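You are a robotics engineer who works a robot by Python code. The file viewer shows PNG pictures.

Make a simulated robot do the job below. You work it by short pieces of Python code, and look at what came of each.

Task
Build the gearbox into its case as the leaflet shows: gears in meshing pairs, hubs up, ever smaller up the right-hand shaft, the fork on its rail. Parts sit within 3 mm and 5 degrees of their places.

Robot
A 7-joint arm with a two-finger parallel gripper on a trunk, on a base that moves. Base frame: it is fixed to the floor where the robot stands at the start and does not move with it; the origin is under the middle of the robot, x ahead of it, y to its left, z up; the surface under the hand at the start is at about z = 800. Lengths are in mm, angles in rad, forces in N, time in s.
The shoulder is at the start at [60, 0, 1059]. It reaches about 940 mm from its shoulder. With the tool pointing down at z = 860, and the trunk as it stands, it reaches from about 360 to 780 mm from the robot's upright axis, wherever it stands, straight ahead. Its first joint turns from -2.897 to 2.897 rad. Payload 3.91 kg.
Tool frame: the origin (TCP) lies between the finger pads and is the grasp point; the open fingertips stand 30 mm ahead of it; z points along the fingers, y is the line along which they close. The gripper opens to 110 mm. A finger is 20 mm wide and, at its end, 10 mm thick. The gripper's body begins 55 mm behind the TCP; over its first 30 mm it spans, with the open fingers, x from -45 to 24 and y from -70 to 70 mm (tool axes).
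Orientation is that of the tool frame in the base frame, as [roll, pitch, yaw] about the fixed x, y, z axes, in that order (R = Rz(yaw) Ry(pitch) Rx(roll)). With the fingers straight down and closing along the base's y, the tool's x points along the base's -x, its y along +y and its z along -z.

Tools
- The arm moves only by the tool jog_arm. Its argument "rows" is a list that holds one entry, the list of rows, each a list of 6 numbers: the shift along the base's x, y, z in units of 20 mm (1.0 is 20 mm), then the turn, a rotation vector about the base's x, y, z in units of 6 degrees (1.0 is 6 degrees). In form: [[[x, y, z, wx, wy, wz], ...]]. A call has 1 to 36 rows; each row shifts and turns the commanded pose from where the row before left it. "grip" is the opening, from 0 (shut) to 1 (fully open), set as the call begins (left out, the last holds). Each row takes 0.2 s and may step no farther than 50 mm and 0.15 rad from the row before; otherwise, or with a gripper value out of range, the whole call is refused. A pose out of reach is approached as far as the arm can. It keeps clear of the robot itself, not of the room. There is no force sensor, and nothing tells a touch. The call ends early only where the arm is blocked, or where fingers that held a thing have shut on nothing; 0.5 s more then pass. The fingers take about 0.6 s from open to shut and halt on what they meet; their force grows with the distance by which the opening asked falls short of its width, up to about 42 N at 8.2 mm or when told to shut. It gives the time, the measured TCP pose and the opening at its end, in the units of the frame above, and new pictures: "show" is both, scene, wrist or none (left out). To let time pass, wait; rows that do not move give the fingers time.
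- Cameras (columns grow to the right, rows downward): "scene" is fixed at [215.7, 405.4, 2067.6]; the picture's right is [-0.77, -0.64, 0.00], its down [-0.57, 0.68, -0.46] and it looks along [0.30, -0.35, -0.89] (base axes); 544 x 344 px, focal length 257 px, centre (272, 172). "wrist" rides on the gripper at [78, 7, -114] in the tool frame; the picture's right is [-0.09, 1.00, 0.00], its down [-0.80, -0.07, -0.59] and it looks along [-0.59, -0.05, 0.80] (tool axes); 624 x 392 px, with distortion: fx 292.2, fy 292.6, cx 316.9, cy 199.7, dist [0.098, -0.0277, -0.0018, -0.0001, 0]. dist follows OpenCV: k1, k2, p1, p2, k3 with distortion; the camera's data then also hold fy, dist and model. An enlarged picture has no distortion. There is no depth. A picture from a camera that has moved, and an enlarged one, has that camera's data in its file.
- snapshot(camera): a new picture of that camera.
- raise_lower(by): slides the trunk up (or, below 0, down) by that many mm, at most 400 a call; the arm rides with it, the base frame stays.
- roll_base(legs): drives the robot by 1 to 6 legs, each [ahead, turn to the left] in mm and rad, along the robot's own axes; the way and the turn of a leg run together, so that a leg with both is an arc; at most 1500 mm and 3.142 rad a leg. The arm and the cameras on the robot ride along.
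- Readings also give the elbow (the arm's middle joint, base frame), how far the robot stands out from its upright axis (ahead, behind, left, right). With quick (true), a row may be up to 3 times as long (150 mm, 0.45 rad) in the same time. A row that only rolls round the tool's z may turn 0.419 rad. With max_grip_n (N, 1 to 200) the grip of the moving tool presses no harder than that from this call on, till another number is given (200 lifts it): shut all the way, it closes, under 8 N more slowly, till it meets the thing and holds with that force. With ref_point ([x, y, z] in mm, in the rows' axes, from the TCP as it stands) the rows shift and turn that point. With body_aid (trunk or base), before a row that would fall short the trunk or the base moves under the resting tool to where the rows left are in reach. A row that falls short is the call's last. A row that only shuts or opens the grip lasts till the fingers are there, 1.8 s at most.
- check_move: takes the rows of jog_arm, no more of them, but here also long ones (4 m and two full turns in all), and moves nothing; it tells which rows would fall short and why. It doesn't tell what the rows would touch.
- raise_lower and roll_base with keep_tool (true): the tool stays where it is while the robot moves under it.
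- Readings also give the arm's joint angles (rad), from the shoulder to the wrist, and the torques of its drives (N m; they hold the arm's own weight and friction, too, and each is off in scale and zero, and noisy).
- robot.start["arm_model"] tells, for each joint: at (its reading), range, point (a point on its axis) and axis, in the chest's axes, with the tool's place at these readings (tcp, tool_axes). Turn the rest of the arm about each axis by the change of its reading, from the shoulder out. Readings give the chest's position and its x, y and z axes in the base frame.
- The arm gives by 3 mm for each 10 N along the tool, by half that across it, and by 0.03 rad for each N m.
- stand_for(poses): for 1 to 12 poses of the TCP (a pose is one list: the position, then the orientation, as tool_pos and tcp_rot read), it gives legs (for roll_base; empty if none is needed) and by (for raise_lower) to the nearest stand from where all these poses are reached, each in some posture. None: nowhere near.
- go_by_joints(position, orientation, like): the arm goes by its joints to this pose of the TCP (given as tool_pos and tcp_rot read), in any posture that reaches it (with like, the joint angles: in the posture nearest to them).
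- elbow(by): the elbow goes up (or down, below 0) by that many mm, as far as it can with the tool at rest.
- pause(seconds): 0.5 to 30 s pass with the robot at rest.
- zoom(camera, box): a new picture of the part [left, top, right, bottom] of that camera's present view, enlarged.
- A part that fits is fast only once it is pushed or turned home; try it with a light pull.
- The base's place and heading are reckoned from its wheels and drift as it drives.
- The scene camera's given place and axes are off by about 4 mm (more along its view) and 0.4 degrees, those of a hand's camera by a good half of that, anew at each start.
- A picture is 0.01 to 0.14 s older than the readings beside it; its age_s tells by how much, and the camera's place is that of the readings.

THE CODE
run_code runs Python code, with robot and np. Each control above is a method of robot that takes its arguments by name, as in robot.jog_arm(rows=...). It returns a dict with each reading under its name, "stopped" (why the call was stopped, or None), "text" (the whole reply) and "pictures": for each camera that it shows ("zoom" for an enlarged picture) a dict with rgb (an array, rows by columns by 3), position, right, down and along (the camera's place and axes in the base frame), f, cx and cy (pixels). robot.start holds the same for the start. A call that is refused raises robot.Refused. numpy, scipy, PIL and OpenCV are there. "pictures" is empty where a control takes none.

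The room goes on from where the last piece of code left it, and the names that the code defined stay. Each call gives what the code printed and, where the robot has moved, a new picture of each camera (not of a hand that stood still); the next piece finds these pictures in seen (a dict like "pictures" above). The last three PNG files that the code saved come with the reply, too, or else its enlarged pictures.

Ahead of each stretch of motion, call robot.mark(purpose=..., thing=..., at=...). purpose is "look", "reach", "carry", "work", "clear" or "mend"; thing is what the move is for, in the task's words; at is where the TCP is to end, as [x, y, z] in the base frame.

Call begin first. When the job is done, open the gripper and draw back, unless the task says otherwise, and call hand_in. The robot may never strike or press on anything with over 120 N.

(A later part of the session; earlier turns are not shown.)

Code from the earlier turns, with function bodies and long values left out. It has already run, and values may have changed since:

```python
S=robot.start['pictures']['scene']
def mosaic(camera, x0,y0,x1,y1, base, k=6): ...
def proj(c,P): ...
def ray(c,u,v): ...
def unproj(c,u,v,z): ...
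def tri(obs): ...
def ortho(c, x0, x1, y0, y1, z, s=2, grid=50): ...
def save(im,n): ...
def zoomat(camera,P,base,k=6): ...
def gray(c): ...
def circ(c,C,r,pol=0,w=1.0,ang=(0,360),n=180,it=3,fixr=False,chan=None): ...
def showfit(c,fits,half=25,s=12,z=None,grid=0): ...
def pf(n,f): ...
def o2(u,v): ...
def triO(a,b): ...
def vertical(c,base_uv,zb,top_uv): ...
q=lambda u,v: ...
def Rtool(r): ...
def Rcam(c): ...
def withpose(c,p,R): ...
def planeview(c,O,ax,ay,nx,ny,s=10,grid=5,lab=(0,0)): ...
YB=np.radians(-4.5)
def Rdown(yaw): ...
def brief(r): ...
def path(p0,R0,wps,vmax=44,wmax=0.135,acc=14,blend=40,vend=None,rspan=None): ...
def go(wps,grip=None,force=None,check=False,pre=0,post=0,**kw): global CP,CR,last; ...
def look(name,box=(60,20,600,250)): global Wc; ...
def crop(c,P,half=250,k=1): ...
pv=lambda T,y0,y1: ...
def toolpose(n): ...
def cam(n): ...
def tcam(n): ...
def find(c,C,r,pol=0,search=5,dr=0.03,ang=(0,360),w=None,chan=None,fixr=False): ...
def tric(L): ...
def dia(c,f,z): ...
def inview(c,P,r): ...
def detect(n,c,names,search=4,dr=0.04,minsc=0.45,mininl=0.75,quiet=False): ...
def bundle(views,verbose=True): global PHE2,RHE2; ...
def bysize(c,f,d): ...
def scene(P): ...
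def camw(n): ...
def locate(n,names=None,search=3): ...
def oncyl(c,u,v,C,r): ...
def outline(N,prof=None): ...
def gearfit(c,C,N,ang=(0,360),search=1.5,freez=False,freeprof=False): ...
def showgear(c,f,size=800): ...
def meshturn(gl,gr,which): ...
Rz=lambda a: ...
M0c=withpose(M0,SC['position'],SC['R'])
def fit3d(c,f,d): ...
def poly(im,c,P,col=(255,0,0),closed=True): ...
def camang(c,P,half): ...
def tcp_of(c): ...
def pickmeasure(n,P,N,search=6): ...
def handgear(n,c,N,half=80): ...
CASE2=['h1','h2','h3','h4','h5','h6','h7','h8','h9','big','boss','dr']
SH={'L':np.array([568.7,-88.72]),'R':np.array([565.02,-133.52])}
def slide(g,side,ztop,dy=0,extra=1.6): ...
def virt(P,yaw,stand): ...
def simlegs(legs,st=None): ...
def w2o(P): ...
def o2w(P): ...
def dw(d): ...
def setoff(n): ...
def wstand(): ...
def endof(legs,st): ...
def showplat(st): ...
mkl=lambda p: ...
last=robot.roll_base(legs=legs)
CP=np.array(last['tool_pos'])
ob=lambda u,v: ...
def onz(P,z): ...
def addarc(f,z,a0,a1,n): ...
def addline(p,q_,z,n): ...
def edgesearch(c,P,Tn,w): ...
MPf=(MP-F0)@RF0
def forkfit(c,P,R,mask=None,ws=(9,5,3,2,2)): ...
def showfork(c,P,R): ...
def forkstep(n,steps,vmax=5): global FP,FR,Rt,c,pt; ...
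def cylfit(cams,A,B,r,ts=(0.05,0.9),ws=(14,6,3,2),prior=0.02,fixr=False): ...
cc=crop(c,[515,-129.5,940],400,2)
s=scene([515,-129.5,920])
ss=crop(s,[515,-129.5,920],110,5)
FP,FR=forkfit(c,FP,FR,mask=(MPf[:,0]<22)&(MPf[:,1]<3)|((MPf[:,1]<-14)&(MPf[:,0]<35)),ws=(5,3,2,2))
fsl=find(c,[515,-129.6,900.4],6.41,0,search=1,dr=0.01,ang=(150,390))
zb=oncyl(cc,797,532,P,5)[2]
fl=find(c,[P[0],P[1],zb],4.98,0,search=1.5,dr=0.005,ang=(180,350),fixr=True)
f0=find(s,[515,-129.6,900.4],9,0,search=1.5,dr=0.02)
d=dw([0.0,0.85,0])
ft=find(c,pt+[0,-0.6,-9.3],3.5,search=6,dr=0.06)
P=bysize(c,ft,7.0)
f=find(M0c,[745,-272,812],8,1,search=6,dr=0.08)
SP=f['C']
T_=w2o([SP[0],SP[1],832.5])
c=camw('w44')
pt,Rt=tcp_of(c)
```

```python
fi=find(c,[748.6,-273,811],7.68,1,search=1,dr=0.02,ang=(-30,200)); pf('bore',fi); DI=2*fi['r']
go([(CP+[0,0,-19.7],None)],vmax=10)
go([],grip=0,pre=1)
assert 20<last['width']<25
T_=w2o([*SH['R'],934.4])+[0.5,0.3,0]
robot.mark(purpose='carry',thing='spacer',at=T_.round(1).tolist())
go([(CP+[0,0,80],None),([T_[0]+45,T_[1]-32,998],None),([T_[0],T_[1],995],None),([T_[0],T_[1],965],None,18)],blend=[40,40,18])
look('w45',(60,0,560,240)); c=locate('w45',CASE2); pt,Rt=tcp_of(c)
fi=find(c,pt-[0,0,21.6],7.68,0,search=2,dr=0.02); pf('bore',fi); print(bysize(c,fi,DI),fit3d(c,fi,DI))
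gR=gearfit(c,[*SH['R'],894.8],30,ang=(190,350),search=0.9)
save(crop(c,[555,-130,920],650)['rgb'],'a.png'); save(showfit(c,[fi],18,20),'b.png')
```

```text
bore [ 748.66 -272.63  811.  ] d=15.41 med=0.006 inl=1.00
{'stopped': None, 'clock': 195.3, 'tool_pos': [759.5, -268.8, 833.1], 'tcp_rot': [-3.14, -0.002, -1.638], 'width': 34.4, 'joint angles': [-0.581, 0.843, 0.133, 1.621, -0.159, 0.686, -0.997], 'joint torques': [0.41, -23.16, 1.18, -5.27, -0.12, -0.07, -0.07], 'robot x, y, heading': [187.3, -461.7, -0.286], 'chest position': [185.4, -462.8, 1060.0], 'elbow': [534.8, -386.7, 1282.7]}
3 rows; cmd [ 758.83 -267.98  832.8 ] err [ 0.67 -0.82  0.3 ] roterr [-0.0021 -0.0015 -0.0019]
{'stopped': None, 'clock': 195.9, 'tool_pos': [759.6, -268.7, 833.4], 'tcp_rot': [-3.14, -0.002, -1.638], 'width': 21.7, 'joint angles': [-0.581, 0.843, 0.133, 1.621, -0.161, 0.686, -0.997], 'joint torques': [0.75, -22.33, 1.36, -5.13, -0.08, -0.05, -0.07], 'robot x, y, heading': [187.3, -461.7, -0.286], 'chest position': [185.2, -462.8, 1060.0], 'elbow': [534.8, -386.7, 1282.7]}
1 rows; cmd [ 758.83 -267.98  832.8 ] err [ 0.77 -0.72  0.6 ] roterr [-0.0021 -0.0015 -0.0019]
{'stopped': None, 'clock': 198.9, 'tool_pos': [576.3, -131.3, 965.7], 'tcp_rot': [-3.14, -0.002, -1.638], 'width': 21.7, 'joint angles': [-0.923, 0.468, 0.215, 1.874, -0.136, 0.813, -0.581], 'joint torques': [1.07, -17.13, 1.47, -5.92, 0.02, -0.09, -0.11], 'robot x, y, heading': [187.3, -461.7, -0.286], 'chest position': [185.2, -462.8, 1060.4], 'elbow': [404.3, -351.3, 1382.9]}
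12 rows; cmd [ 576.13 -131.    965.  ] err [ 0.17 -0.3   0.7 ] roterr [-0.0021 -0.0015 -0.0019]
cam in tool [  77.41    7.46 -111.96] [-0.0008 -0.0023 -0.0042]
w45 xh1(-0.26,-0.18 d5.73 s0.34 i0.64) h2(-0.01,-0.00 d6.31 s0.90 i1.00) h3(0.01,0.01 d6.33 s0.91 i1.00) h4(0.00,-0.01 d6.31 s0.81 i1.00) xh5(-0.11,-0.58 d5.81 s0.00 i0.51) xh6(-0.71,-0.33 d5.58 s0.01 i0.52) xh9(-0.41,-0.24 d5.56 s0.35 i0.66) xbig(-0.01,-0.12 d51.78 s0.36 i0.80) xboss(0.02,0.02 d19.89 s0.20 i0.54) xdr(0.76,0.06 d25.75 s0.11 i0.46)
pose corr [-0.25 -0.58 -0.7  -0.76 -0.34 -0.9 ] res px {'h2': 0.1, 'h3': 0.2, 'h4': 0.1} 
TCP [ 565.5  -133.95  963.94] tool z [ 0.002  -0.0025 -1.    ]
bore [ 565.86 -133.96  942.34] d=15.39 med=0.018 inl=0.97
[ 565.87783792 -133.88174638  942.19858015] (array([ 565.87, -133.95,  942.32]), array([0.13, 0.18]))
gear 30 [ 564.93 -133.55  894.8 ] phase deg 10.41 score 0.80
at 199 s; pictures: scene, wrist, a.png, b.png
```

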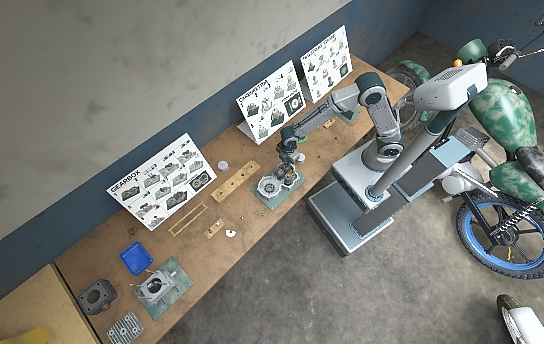

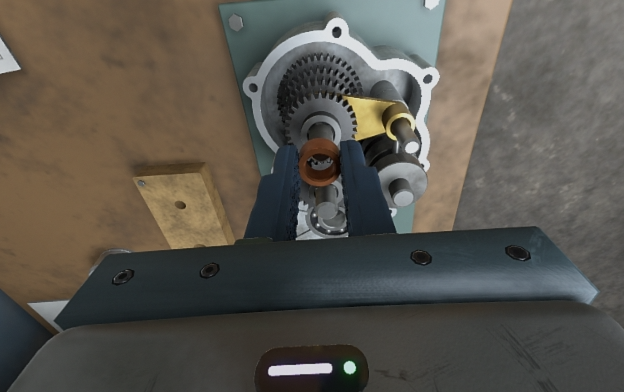

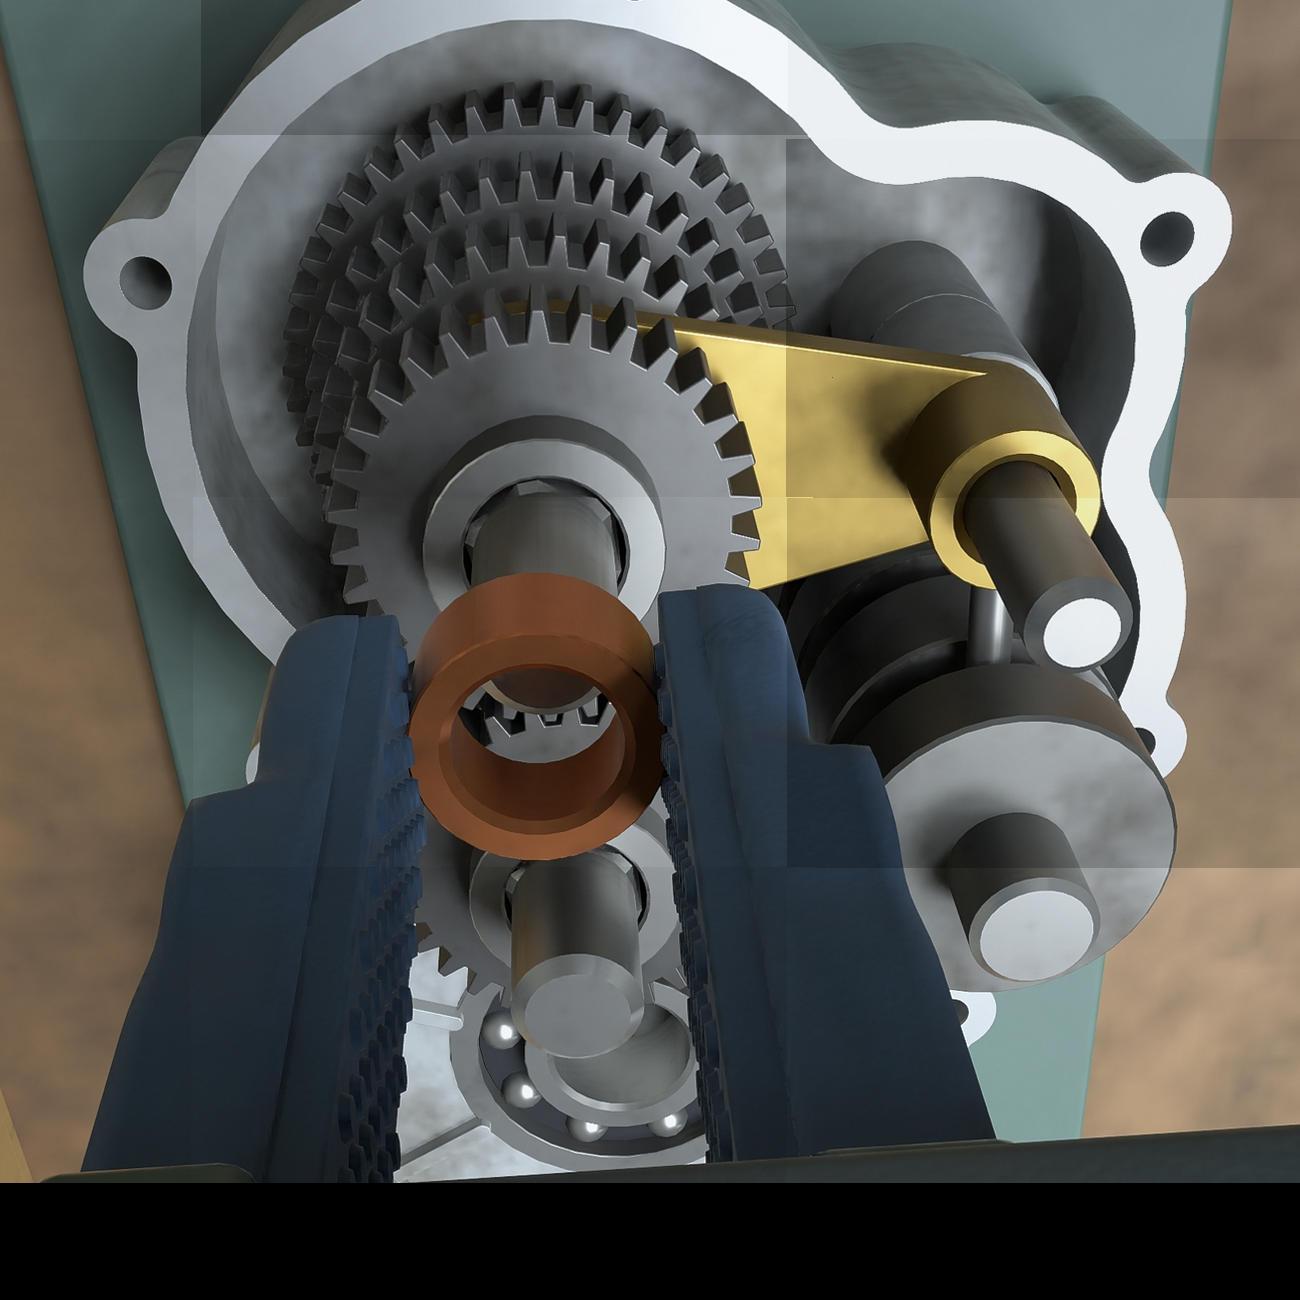

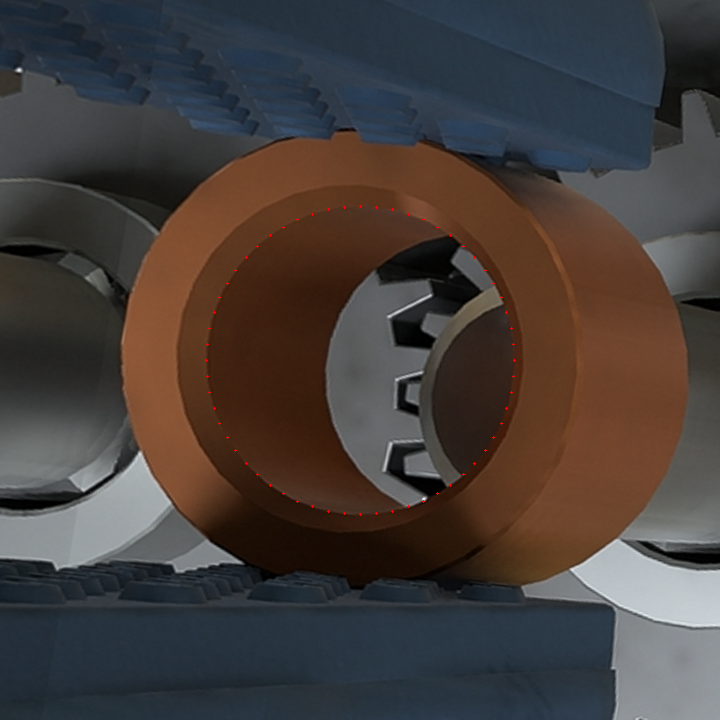

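```python
f=find(c,[*SH['R'],924],5.88,0,search=0.7,dr=0.003,ang=(30,130),fixr=True); pf('shaft top',f)
d=dw([-0.8,0.43,0])
robot.mark(purpose='carry',thing='spacer',at=T_.round(1).tolist())
go([(CP+d+[0,0,-4],None),(CP+d+[0,0,-31.3],None)],vmax=6,blend=2)
look('w46',(60,0,560,240)); c=locate('w46',CASE2); pt,Rt=tcp_of(c)
print('spacer bottom by hand',pt[2]-32.64)
ft=find(c,[*SH['R'],924],5.88,search=2); print('right top',bysize(c,ft,11.77))
save(crop(c,[555,-130,900],650)['rgb'],'a.png')
```

```text
shaft top [ 565.11 -133.44  924.  ] d=11.76 med=0.005 inl=1.00
{'stopped': None, 'clock': 200.4, 'tool_pos': [575.1, -131.4, 935.9], 'tcp_rot': [-3.14, -0.002, -1.638], 'width': 21.7, 'joint angles': [-0.932, 0.52, 0.206, 1.892, -0.155, 0.744, -0.564], 'joint torques': [0.41, -16.16, 1.12, -5.42, -0.12, -0.3, -0.09], 'robot x, y, heading': [187.3, -461.7, -0.286], 'chest position': [185.0, -463.0, 1060.5], 'elbow': [414.2, -339.1, 1372.3]}
6 rows; cmd [ 575.33 -130.58  933.7 ] err [-0.23 -0.82  2.2 ] roterr [-0.0021 -0.0015 -0.0019]
cam in tool [  75.9     5.85 -112.46] [-0.0009 -0.001  -0.0019]
w46 h1(0.01,-0.02 d6.26 s0.41 i0.78) h2(-0.02,0.01 d6.31 s0.91 i1.00) h3(0.02,0.02 d6.33 s0.91 i1.00) h4(0.00,-0.02 d6.31 s0.78 i1.00) xh5(-0.86,-0.41 d6.03 s0.02 i0.52) xh9(0.95,0.60 d5.87 s0.02 i0.53) xboss(-0.17,-0.24 d19.34 s0.20 i0.59) xdr(0.86,0.32 d23.56 s0.07 i0.43)
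pose corr [-0.47 -0.46 -0.78  0.6  -0.69 -0.23] res px {'h1': 0.2, 'h2': 0.3, 'h3': 0.3, 'h4': 0.2} 
TCP [ 564.98 -133.11  934.39] tool z [ 0.0023 -0.0018 -1.    ]
spacer bottom by hand 901.75183774459
right top [ 565.10587803 -133.65380336  924.21827197]
at 200 s; pictures: scene, wrist, a.png
```

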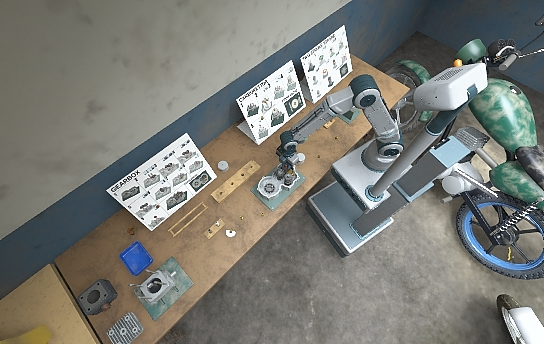

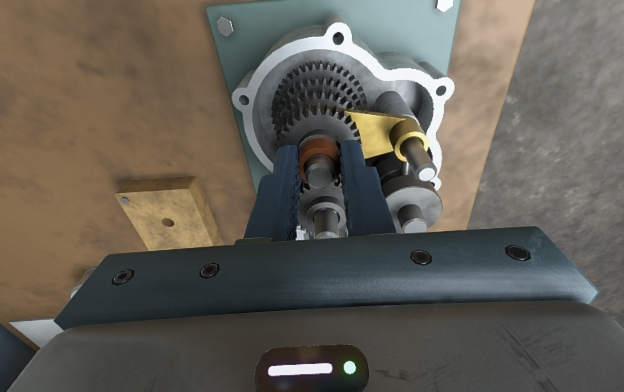

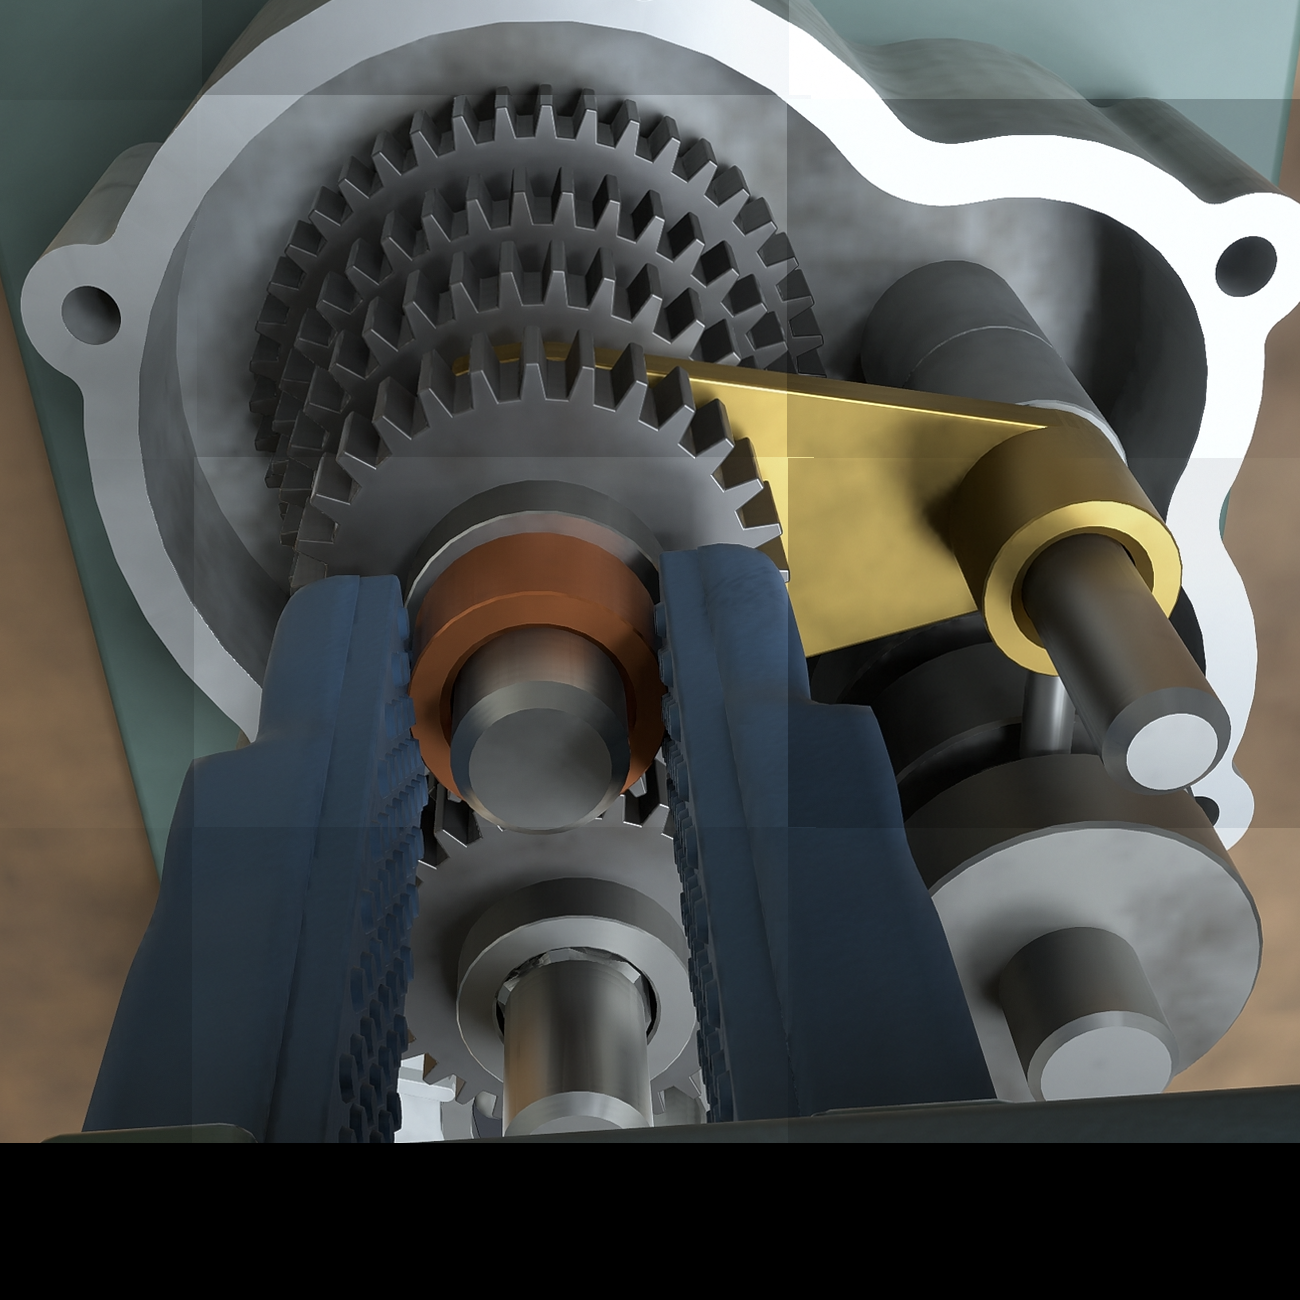

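```python
T_=w2o([540,-175,1070])
robot.mark(purpose='clear',thing='spacer',at=T_.round(1).tolist())
go([([CP[0],CP[1],975],None)],grip=34,vend=20,pre=1)
go([([CP[0],CP[1],1010],None),(T_,None)],grip=110,blend=17)
look('w47',(120,0,520,240)); c=locate('w47',CASE2)
for n,P,d_ in [('left shaft',[*SH['L'],924],11.77),('right shaft',[*SH['R'],924],11.77),('drum',[518.24,-91.5,924],11.99),('rail',[515.15,-129.5,928],7.0)]:
    f=find(c,P,d_/2,search=2,dr=0.02); print(n,'off',(f['C']-P).round(2)[:2],'z by size',bysize(c,f,d_)[2].round(1))
pf('spacer',find(c,[*SH['R'],913.5],11.45,search=1.5,dr=0.02,ang=(180,360)))
pf('sleeve',find(c,[515.15,-129.5,900.2],8.95,search=1.5,dr=0.02,ang=(180,360)))
gl=gearfit(c,[*SH['L'],894.7],30,ang=(170,370),search=0.9); gr=gearfit(c,[*SH['R'],894.8],30,ang=(170,370),search=0.9); print('mesh error deg',np.degrees(meshturn(gl,gr,'R')))
for N,z in ((34,877.8),(38,860.9),(44,844)): gearfit(c,[*SH['R'],z],N,ang=(240,320),search=0.9)
save(crop(c,[540,-105,880],450,1.5)['rgb'][::-1,::-1].copy(),'a.png')
s=scene([540,-100,870]); save(crop(s,[540,-90,870],150,4)['rgb'],'b.png')
MF=mosaic('scene',50,20,410,344,S,k=4); save(MF['rgb'],'c.png')
```

```text
{'stopped': None, 'clock': 201.9, 'tool_pos': [576.6, -131.2, 974.4], 'tcp_rot': [-3.14, -0.002, -1.638], 'width': 34.5, 'joint angles': [-0.918, 0.452, 0.225, 1.866, -0.136, 0.838, -0.578], 'joint torques': [0.86, -16.87, 1.56, -6.39, -0.07, 0.07, -0.04], 'robot x, y, heading': [187.3, -461.7, -0.286], 'chest position': [185.3, -462.7, 1060.4], 'elbow': [398.2, -353.9, 1384.3]}
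4 rows; cmd [ 575.33 -130.58  975.  ] err [ 1.27 -0.62 -0.6 ] roterr [-0.0021 -0.0015 -0.0019]
{'stopped': None, 'clock': 203.6, 'tool_pos': [549.8, -173.3, 1069.8], 'tcp_rot': [-3.14, -0.002, -1.638], 'width': 109.7, 'joint angles': [-0.846, 0.215, 0.255, 1.909, -0.066, 1.026, -0.66], 'joint torques': [0.24, -13.84, 1.03, -6.68, -0.02, 0.07, -0.02], 'robot x, y, heading': [187.3, -461.7, -0.286], 'chest position': [185.3, -462.7, 1060.4], 'elbow': [337.2, -409.2, 1425.1]}
6 rows; cmd [ 551.07 -173.18 1070.  ] err [-1.27 -0.12 -0.2 ] roterr [-0.0021 -0.0015 -0.0019]
cam in tool [  76.86    5.18 -114.15] [-0.0004 -0.001  -0.0023]
w47 h1(0.04,0.01 d6.28 s0.89 i1.00) h2(-0.04,0.01 d6.29 s0.89 i1.00) h3(0.02,0.04 d6.30 s0.90 i1.00) h4(0.03,-0.05 d6.30 s0.84 i1.00) h5(0.00,-0.04 d6.30 s0.82 i1.00) h6(0.00,0.03 d6.26 s0.83 i1.00) h7(-0.03,-0.04 d6.26 s0.81 i1.00) h8(-0.02,-0.06 d6.26 s0.84 i1.00) h9(-0.01,0.03 d6.27 s0.88 i1.00) big(-0.01,0.07 d51.87 s0.66 i0.99) xboss(0.26,0.19 d20.33 s0.22 i0.65) xdr(-0.55,0.15 d25.97 s0.12 i0.46)
pose corr [-0.19 -0.48 -0.71 -0.67 -0.95 -0.94] res px {'h1': 0.2, 'h2': 0.2, 'h3': 0.2, 'h4': 0.3, 'h5': 0.2, 'h6': 0.1, 'h7': 0.1, 'h8': 0.2, 'h9': 0.1, 'big': 0.2} 
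TCP [ 539.79 -175.35 1069.12] tool z [ 0.0028 -0.0031 -1.    ]
left shaft off [-0.16  0.36] z by size 937.4
right shaft off [-0.03  0.03] z by size 924.7
drum off [0.07 0.1 ] z by size 924.3
rail off [0.11 0.2 ] z by size 929.9
spacer [ 565.51 -133.    913.5 ] d=22.86 med=0.010 inl=0.94
sleeve [ 515.46 -129.49  900.2 ] d=17.93 med=0.039 inl=0.88
gear 30 [568.37 -88.74 894.7 ] phase deg 10.35 score 0.78
gear 30 [ 564.87 -133.56  894.8 ] phase deg 10.54 score 0.79
mesh error deg -0.14999612310691113
gear 34 [ 565.03 -133.62  877.8 ] phase deg 2.46 score 0.58
gear 38 [ 565.   -133.47  860.9 ] phase deg 8.56 score 0.64
gear 44 [ 565.08 -133.52  844.  ] phase deg 5.21 score 0.72
at 204 s; pictures: scene, wrist, a.png, b.png, c.png
```

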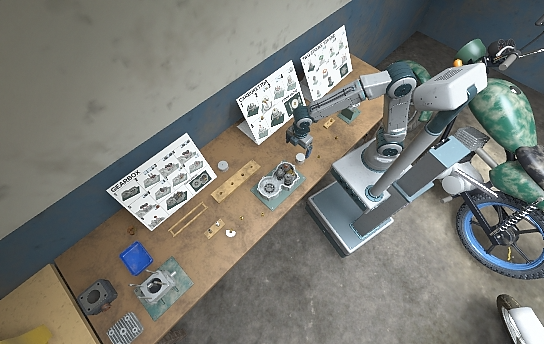

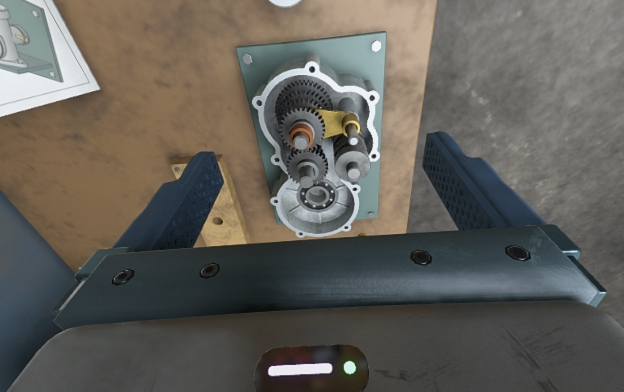

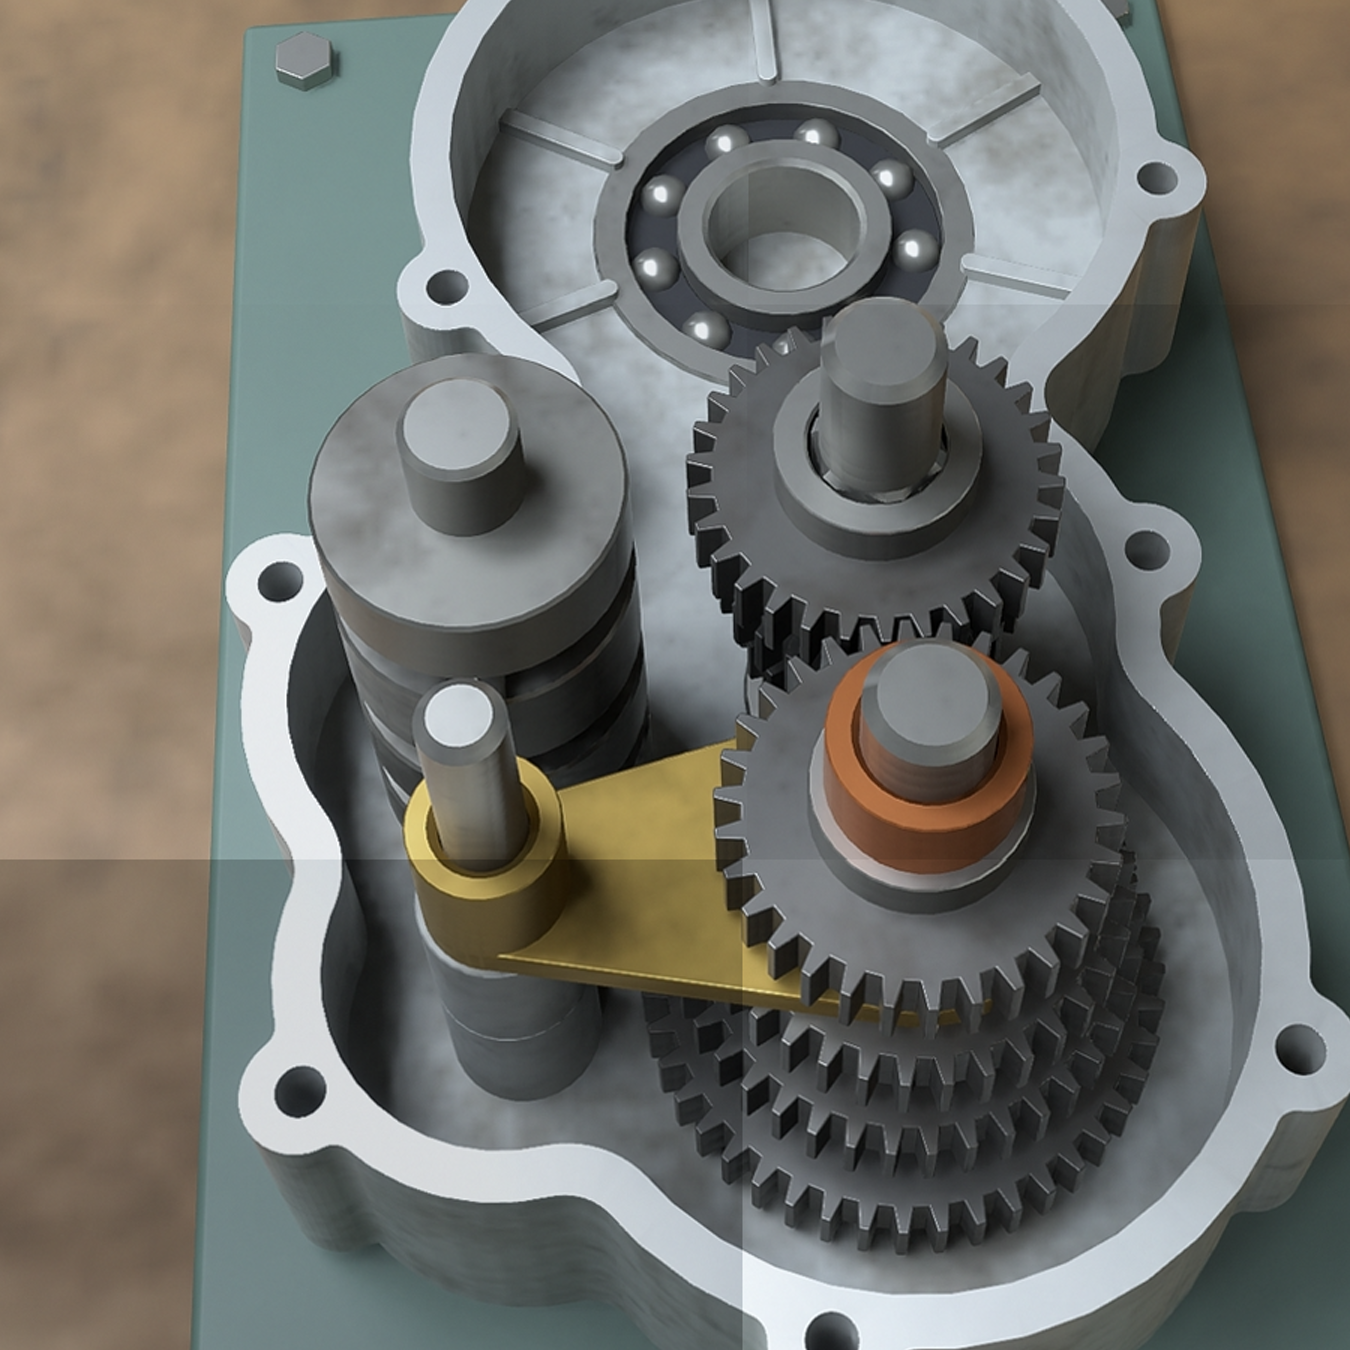

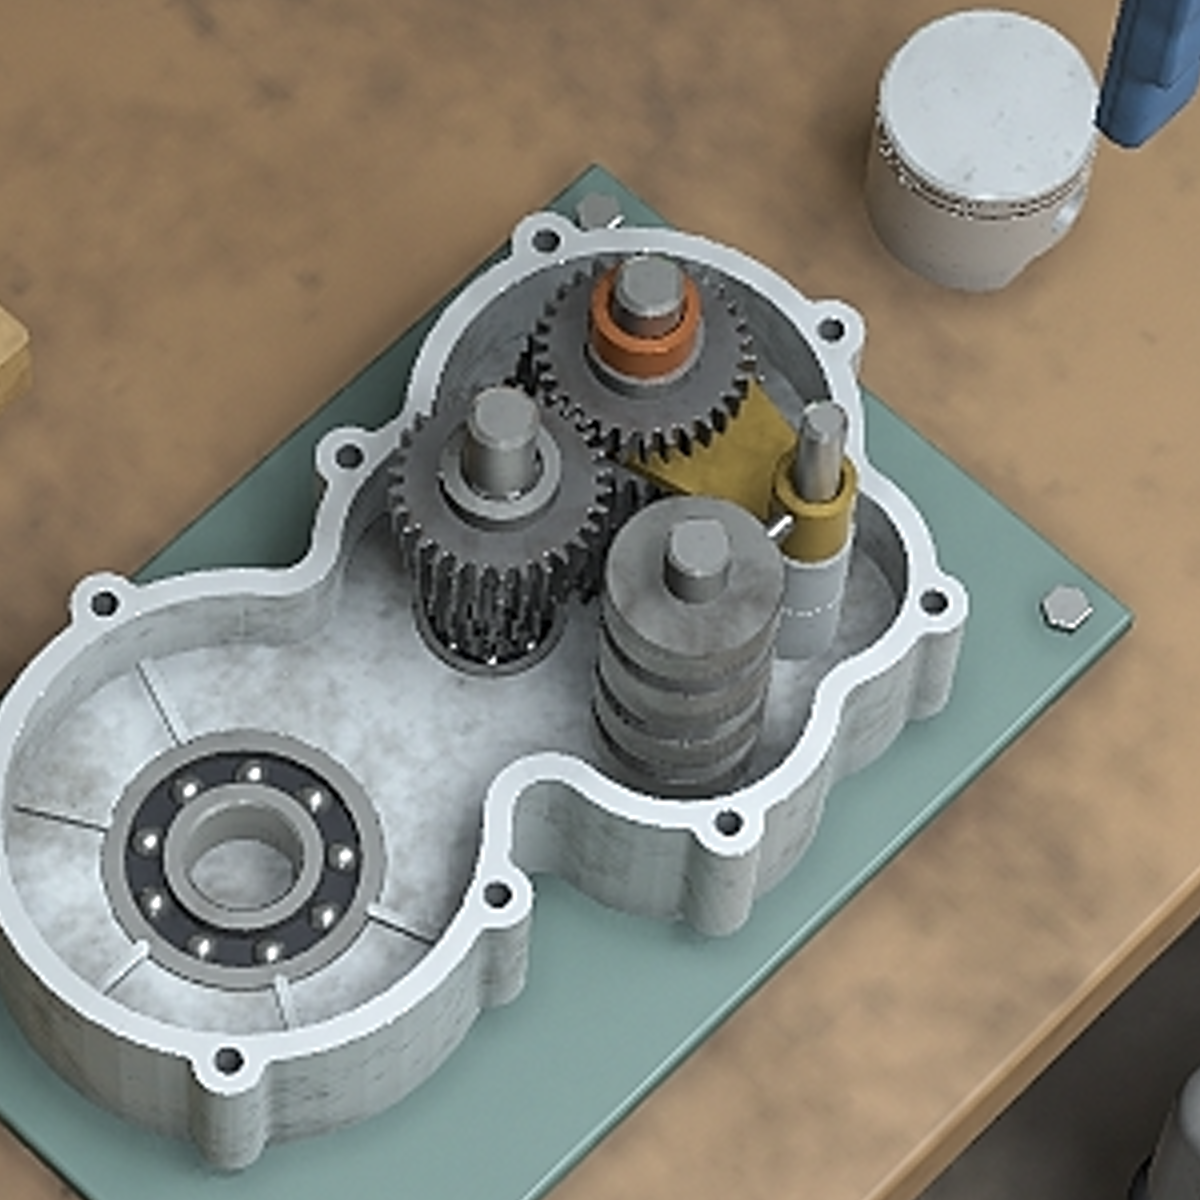

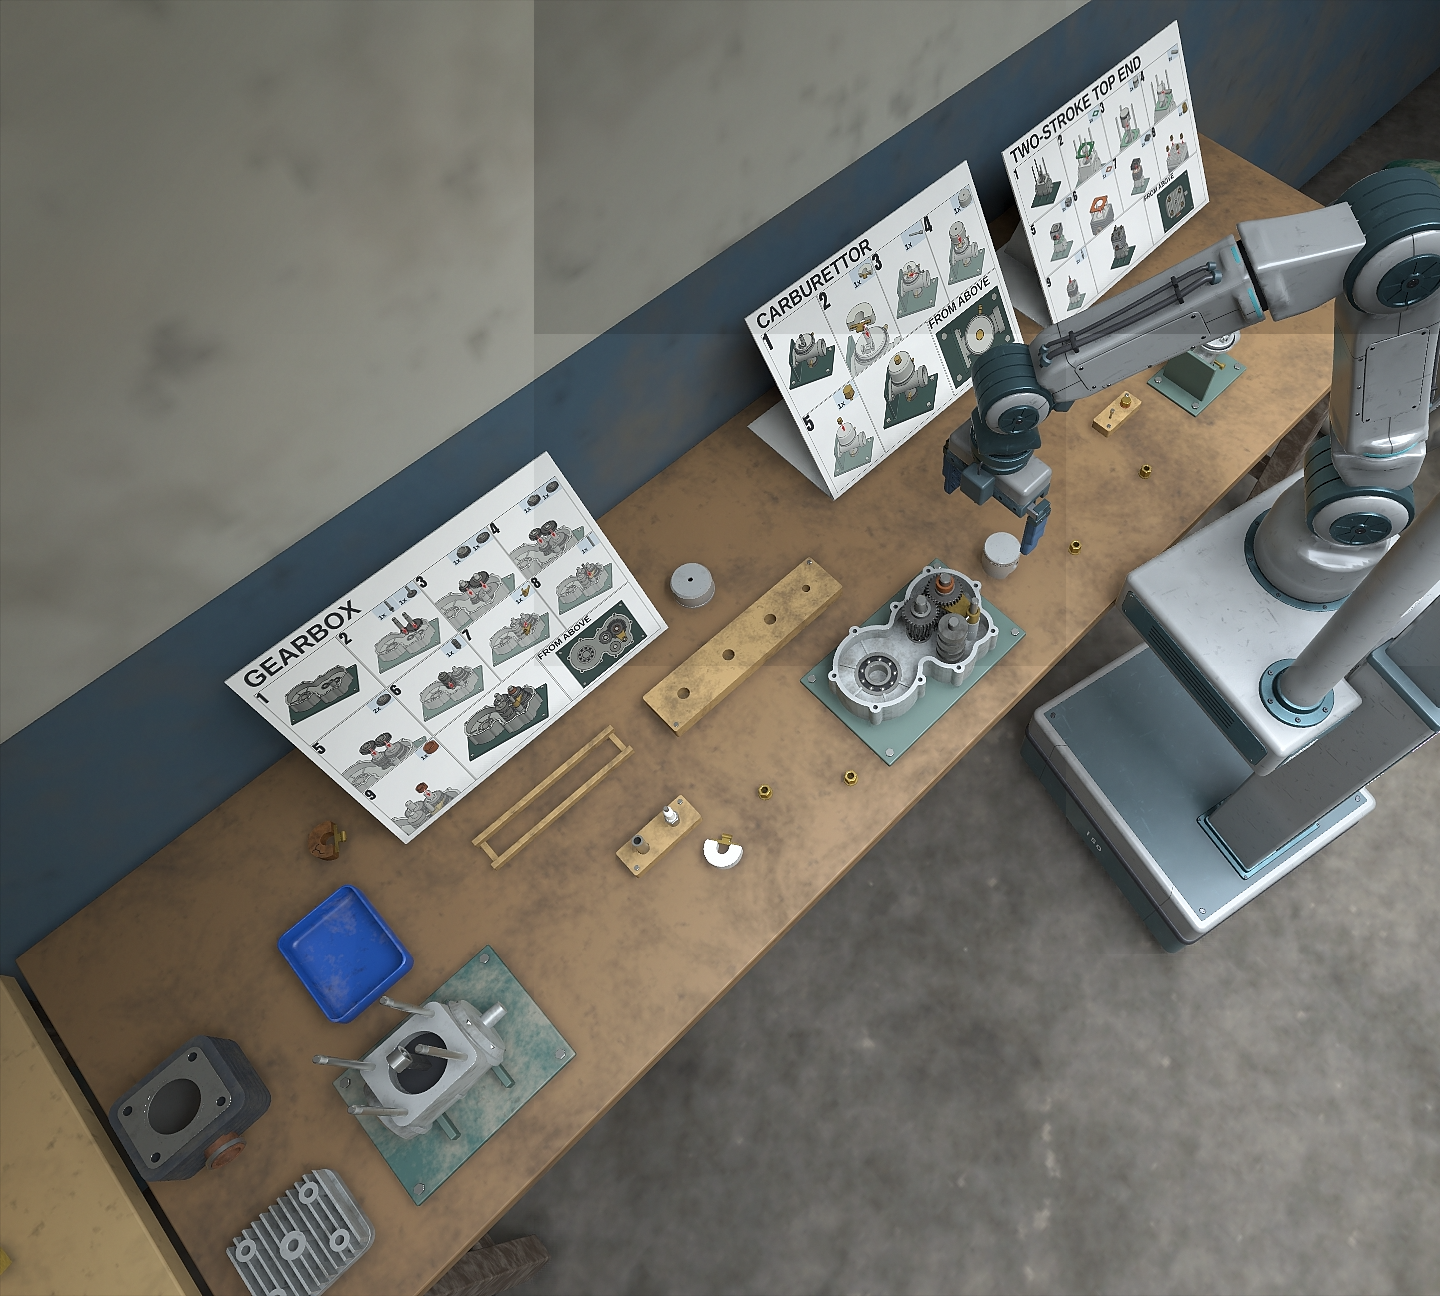

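```python
cw=crop(c,[540,-105,880],450,1.5); cs=crop(s,[540,-90,870],150,4)
for n,a,b in [('left shaft',(884,341),(503,414)),('right shaft',(933,689),(650,283)),('drum',(457,424),(699,543)),('rail',(459,715),(825,419))]:
    P,e=tri([(cw,1349-a[0],1349-a[1]),(cs,*b)]); print(n,P.round(1),e)
FP,FR=forkfit(c,np.array([515.3,-129.5,878.]),Rz(YB).as_matrix(),mask=((MPf[:,1]<-8.5)&(MPf[:,0]<35)),ws=(5,3,2))
```

```text
left shaft [568.6 -88.6 924.1] [0.0, 0.0]
right shaft [ 565.  -133.   924.1] [0.31, 0.31]
drum [518.4 -91.4 923.9] [0.01, 0.01]
rail [ 515.3 -129.4  928.1] [0.08, 0.08]
fork foot [ 515.27 -129.58  877.53] rpy deg [-0.92  0.44 -4.86] med px 0.01 tips z 876.83 877.34 slot [ 565.09 -133.81  877.14]
at 204 s; pictures: none, as the robot has not moved
```

Request:
hand_in()

```text
Handed in.
```

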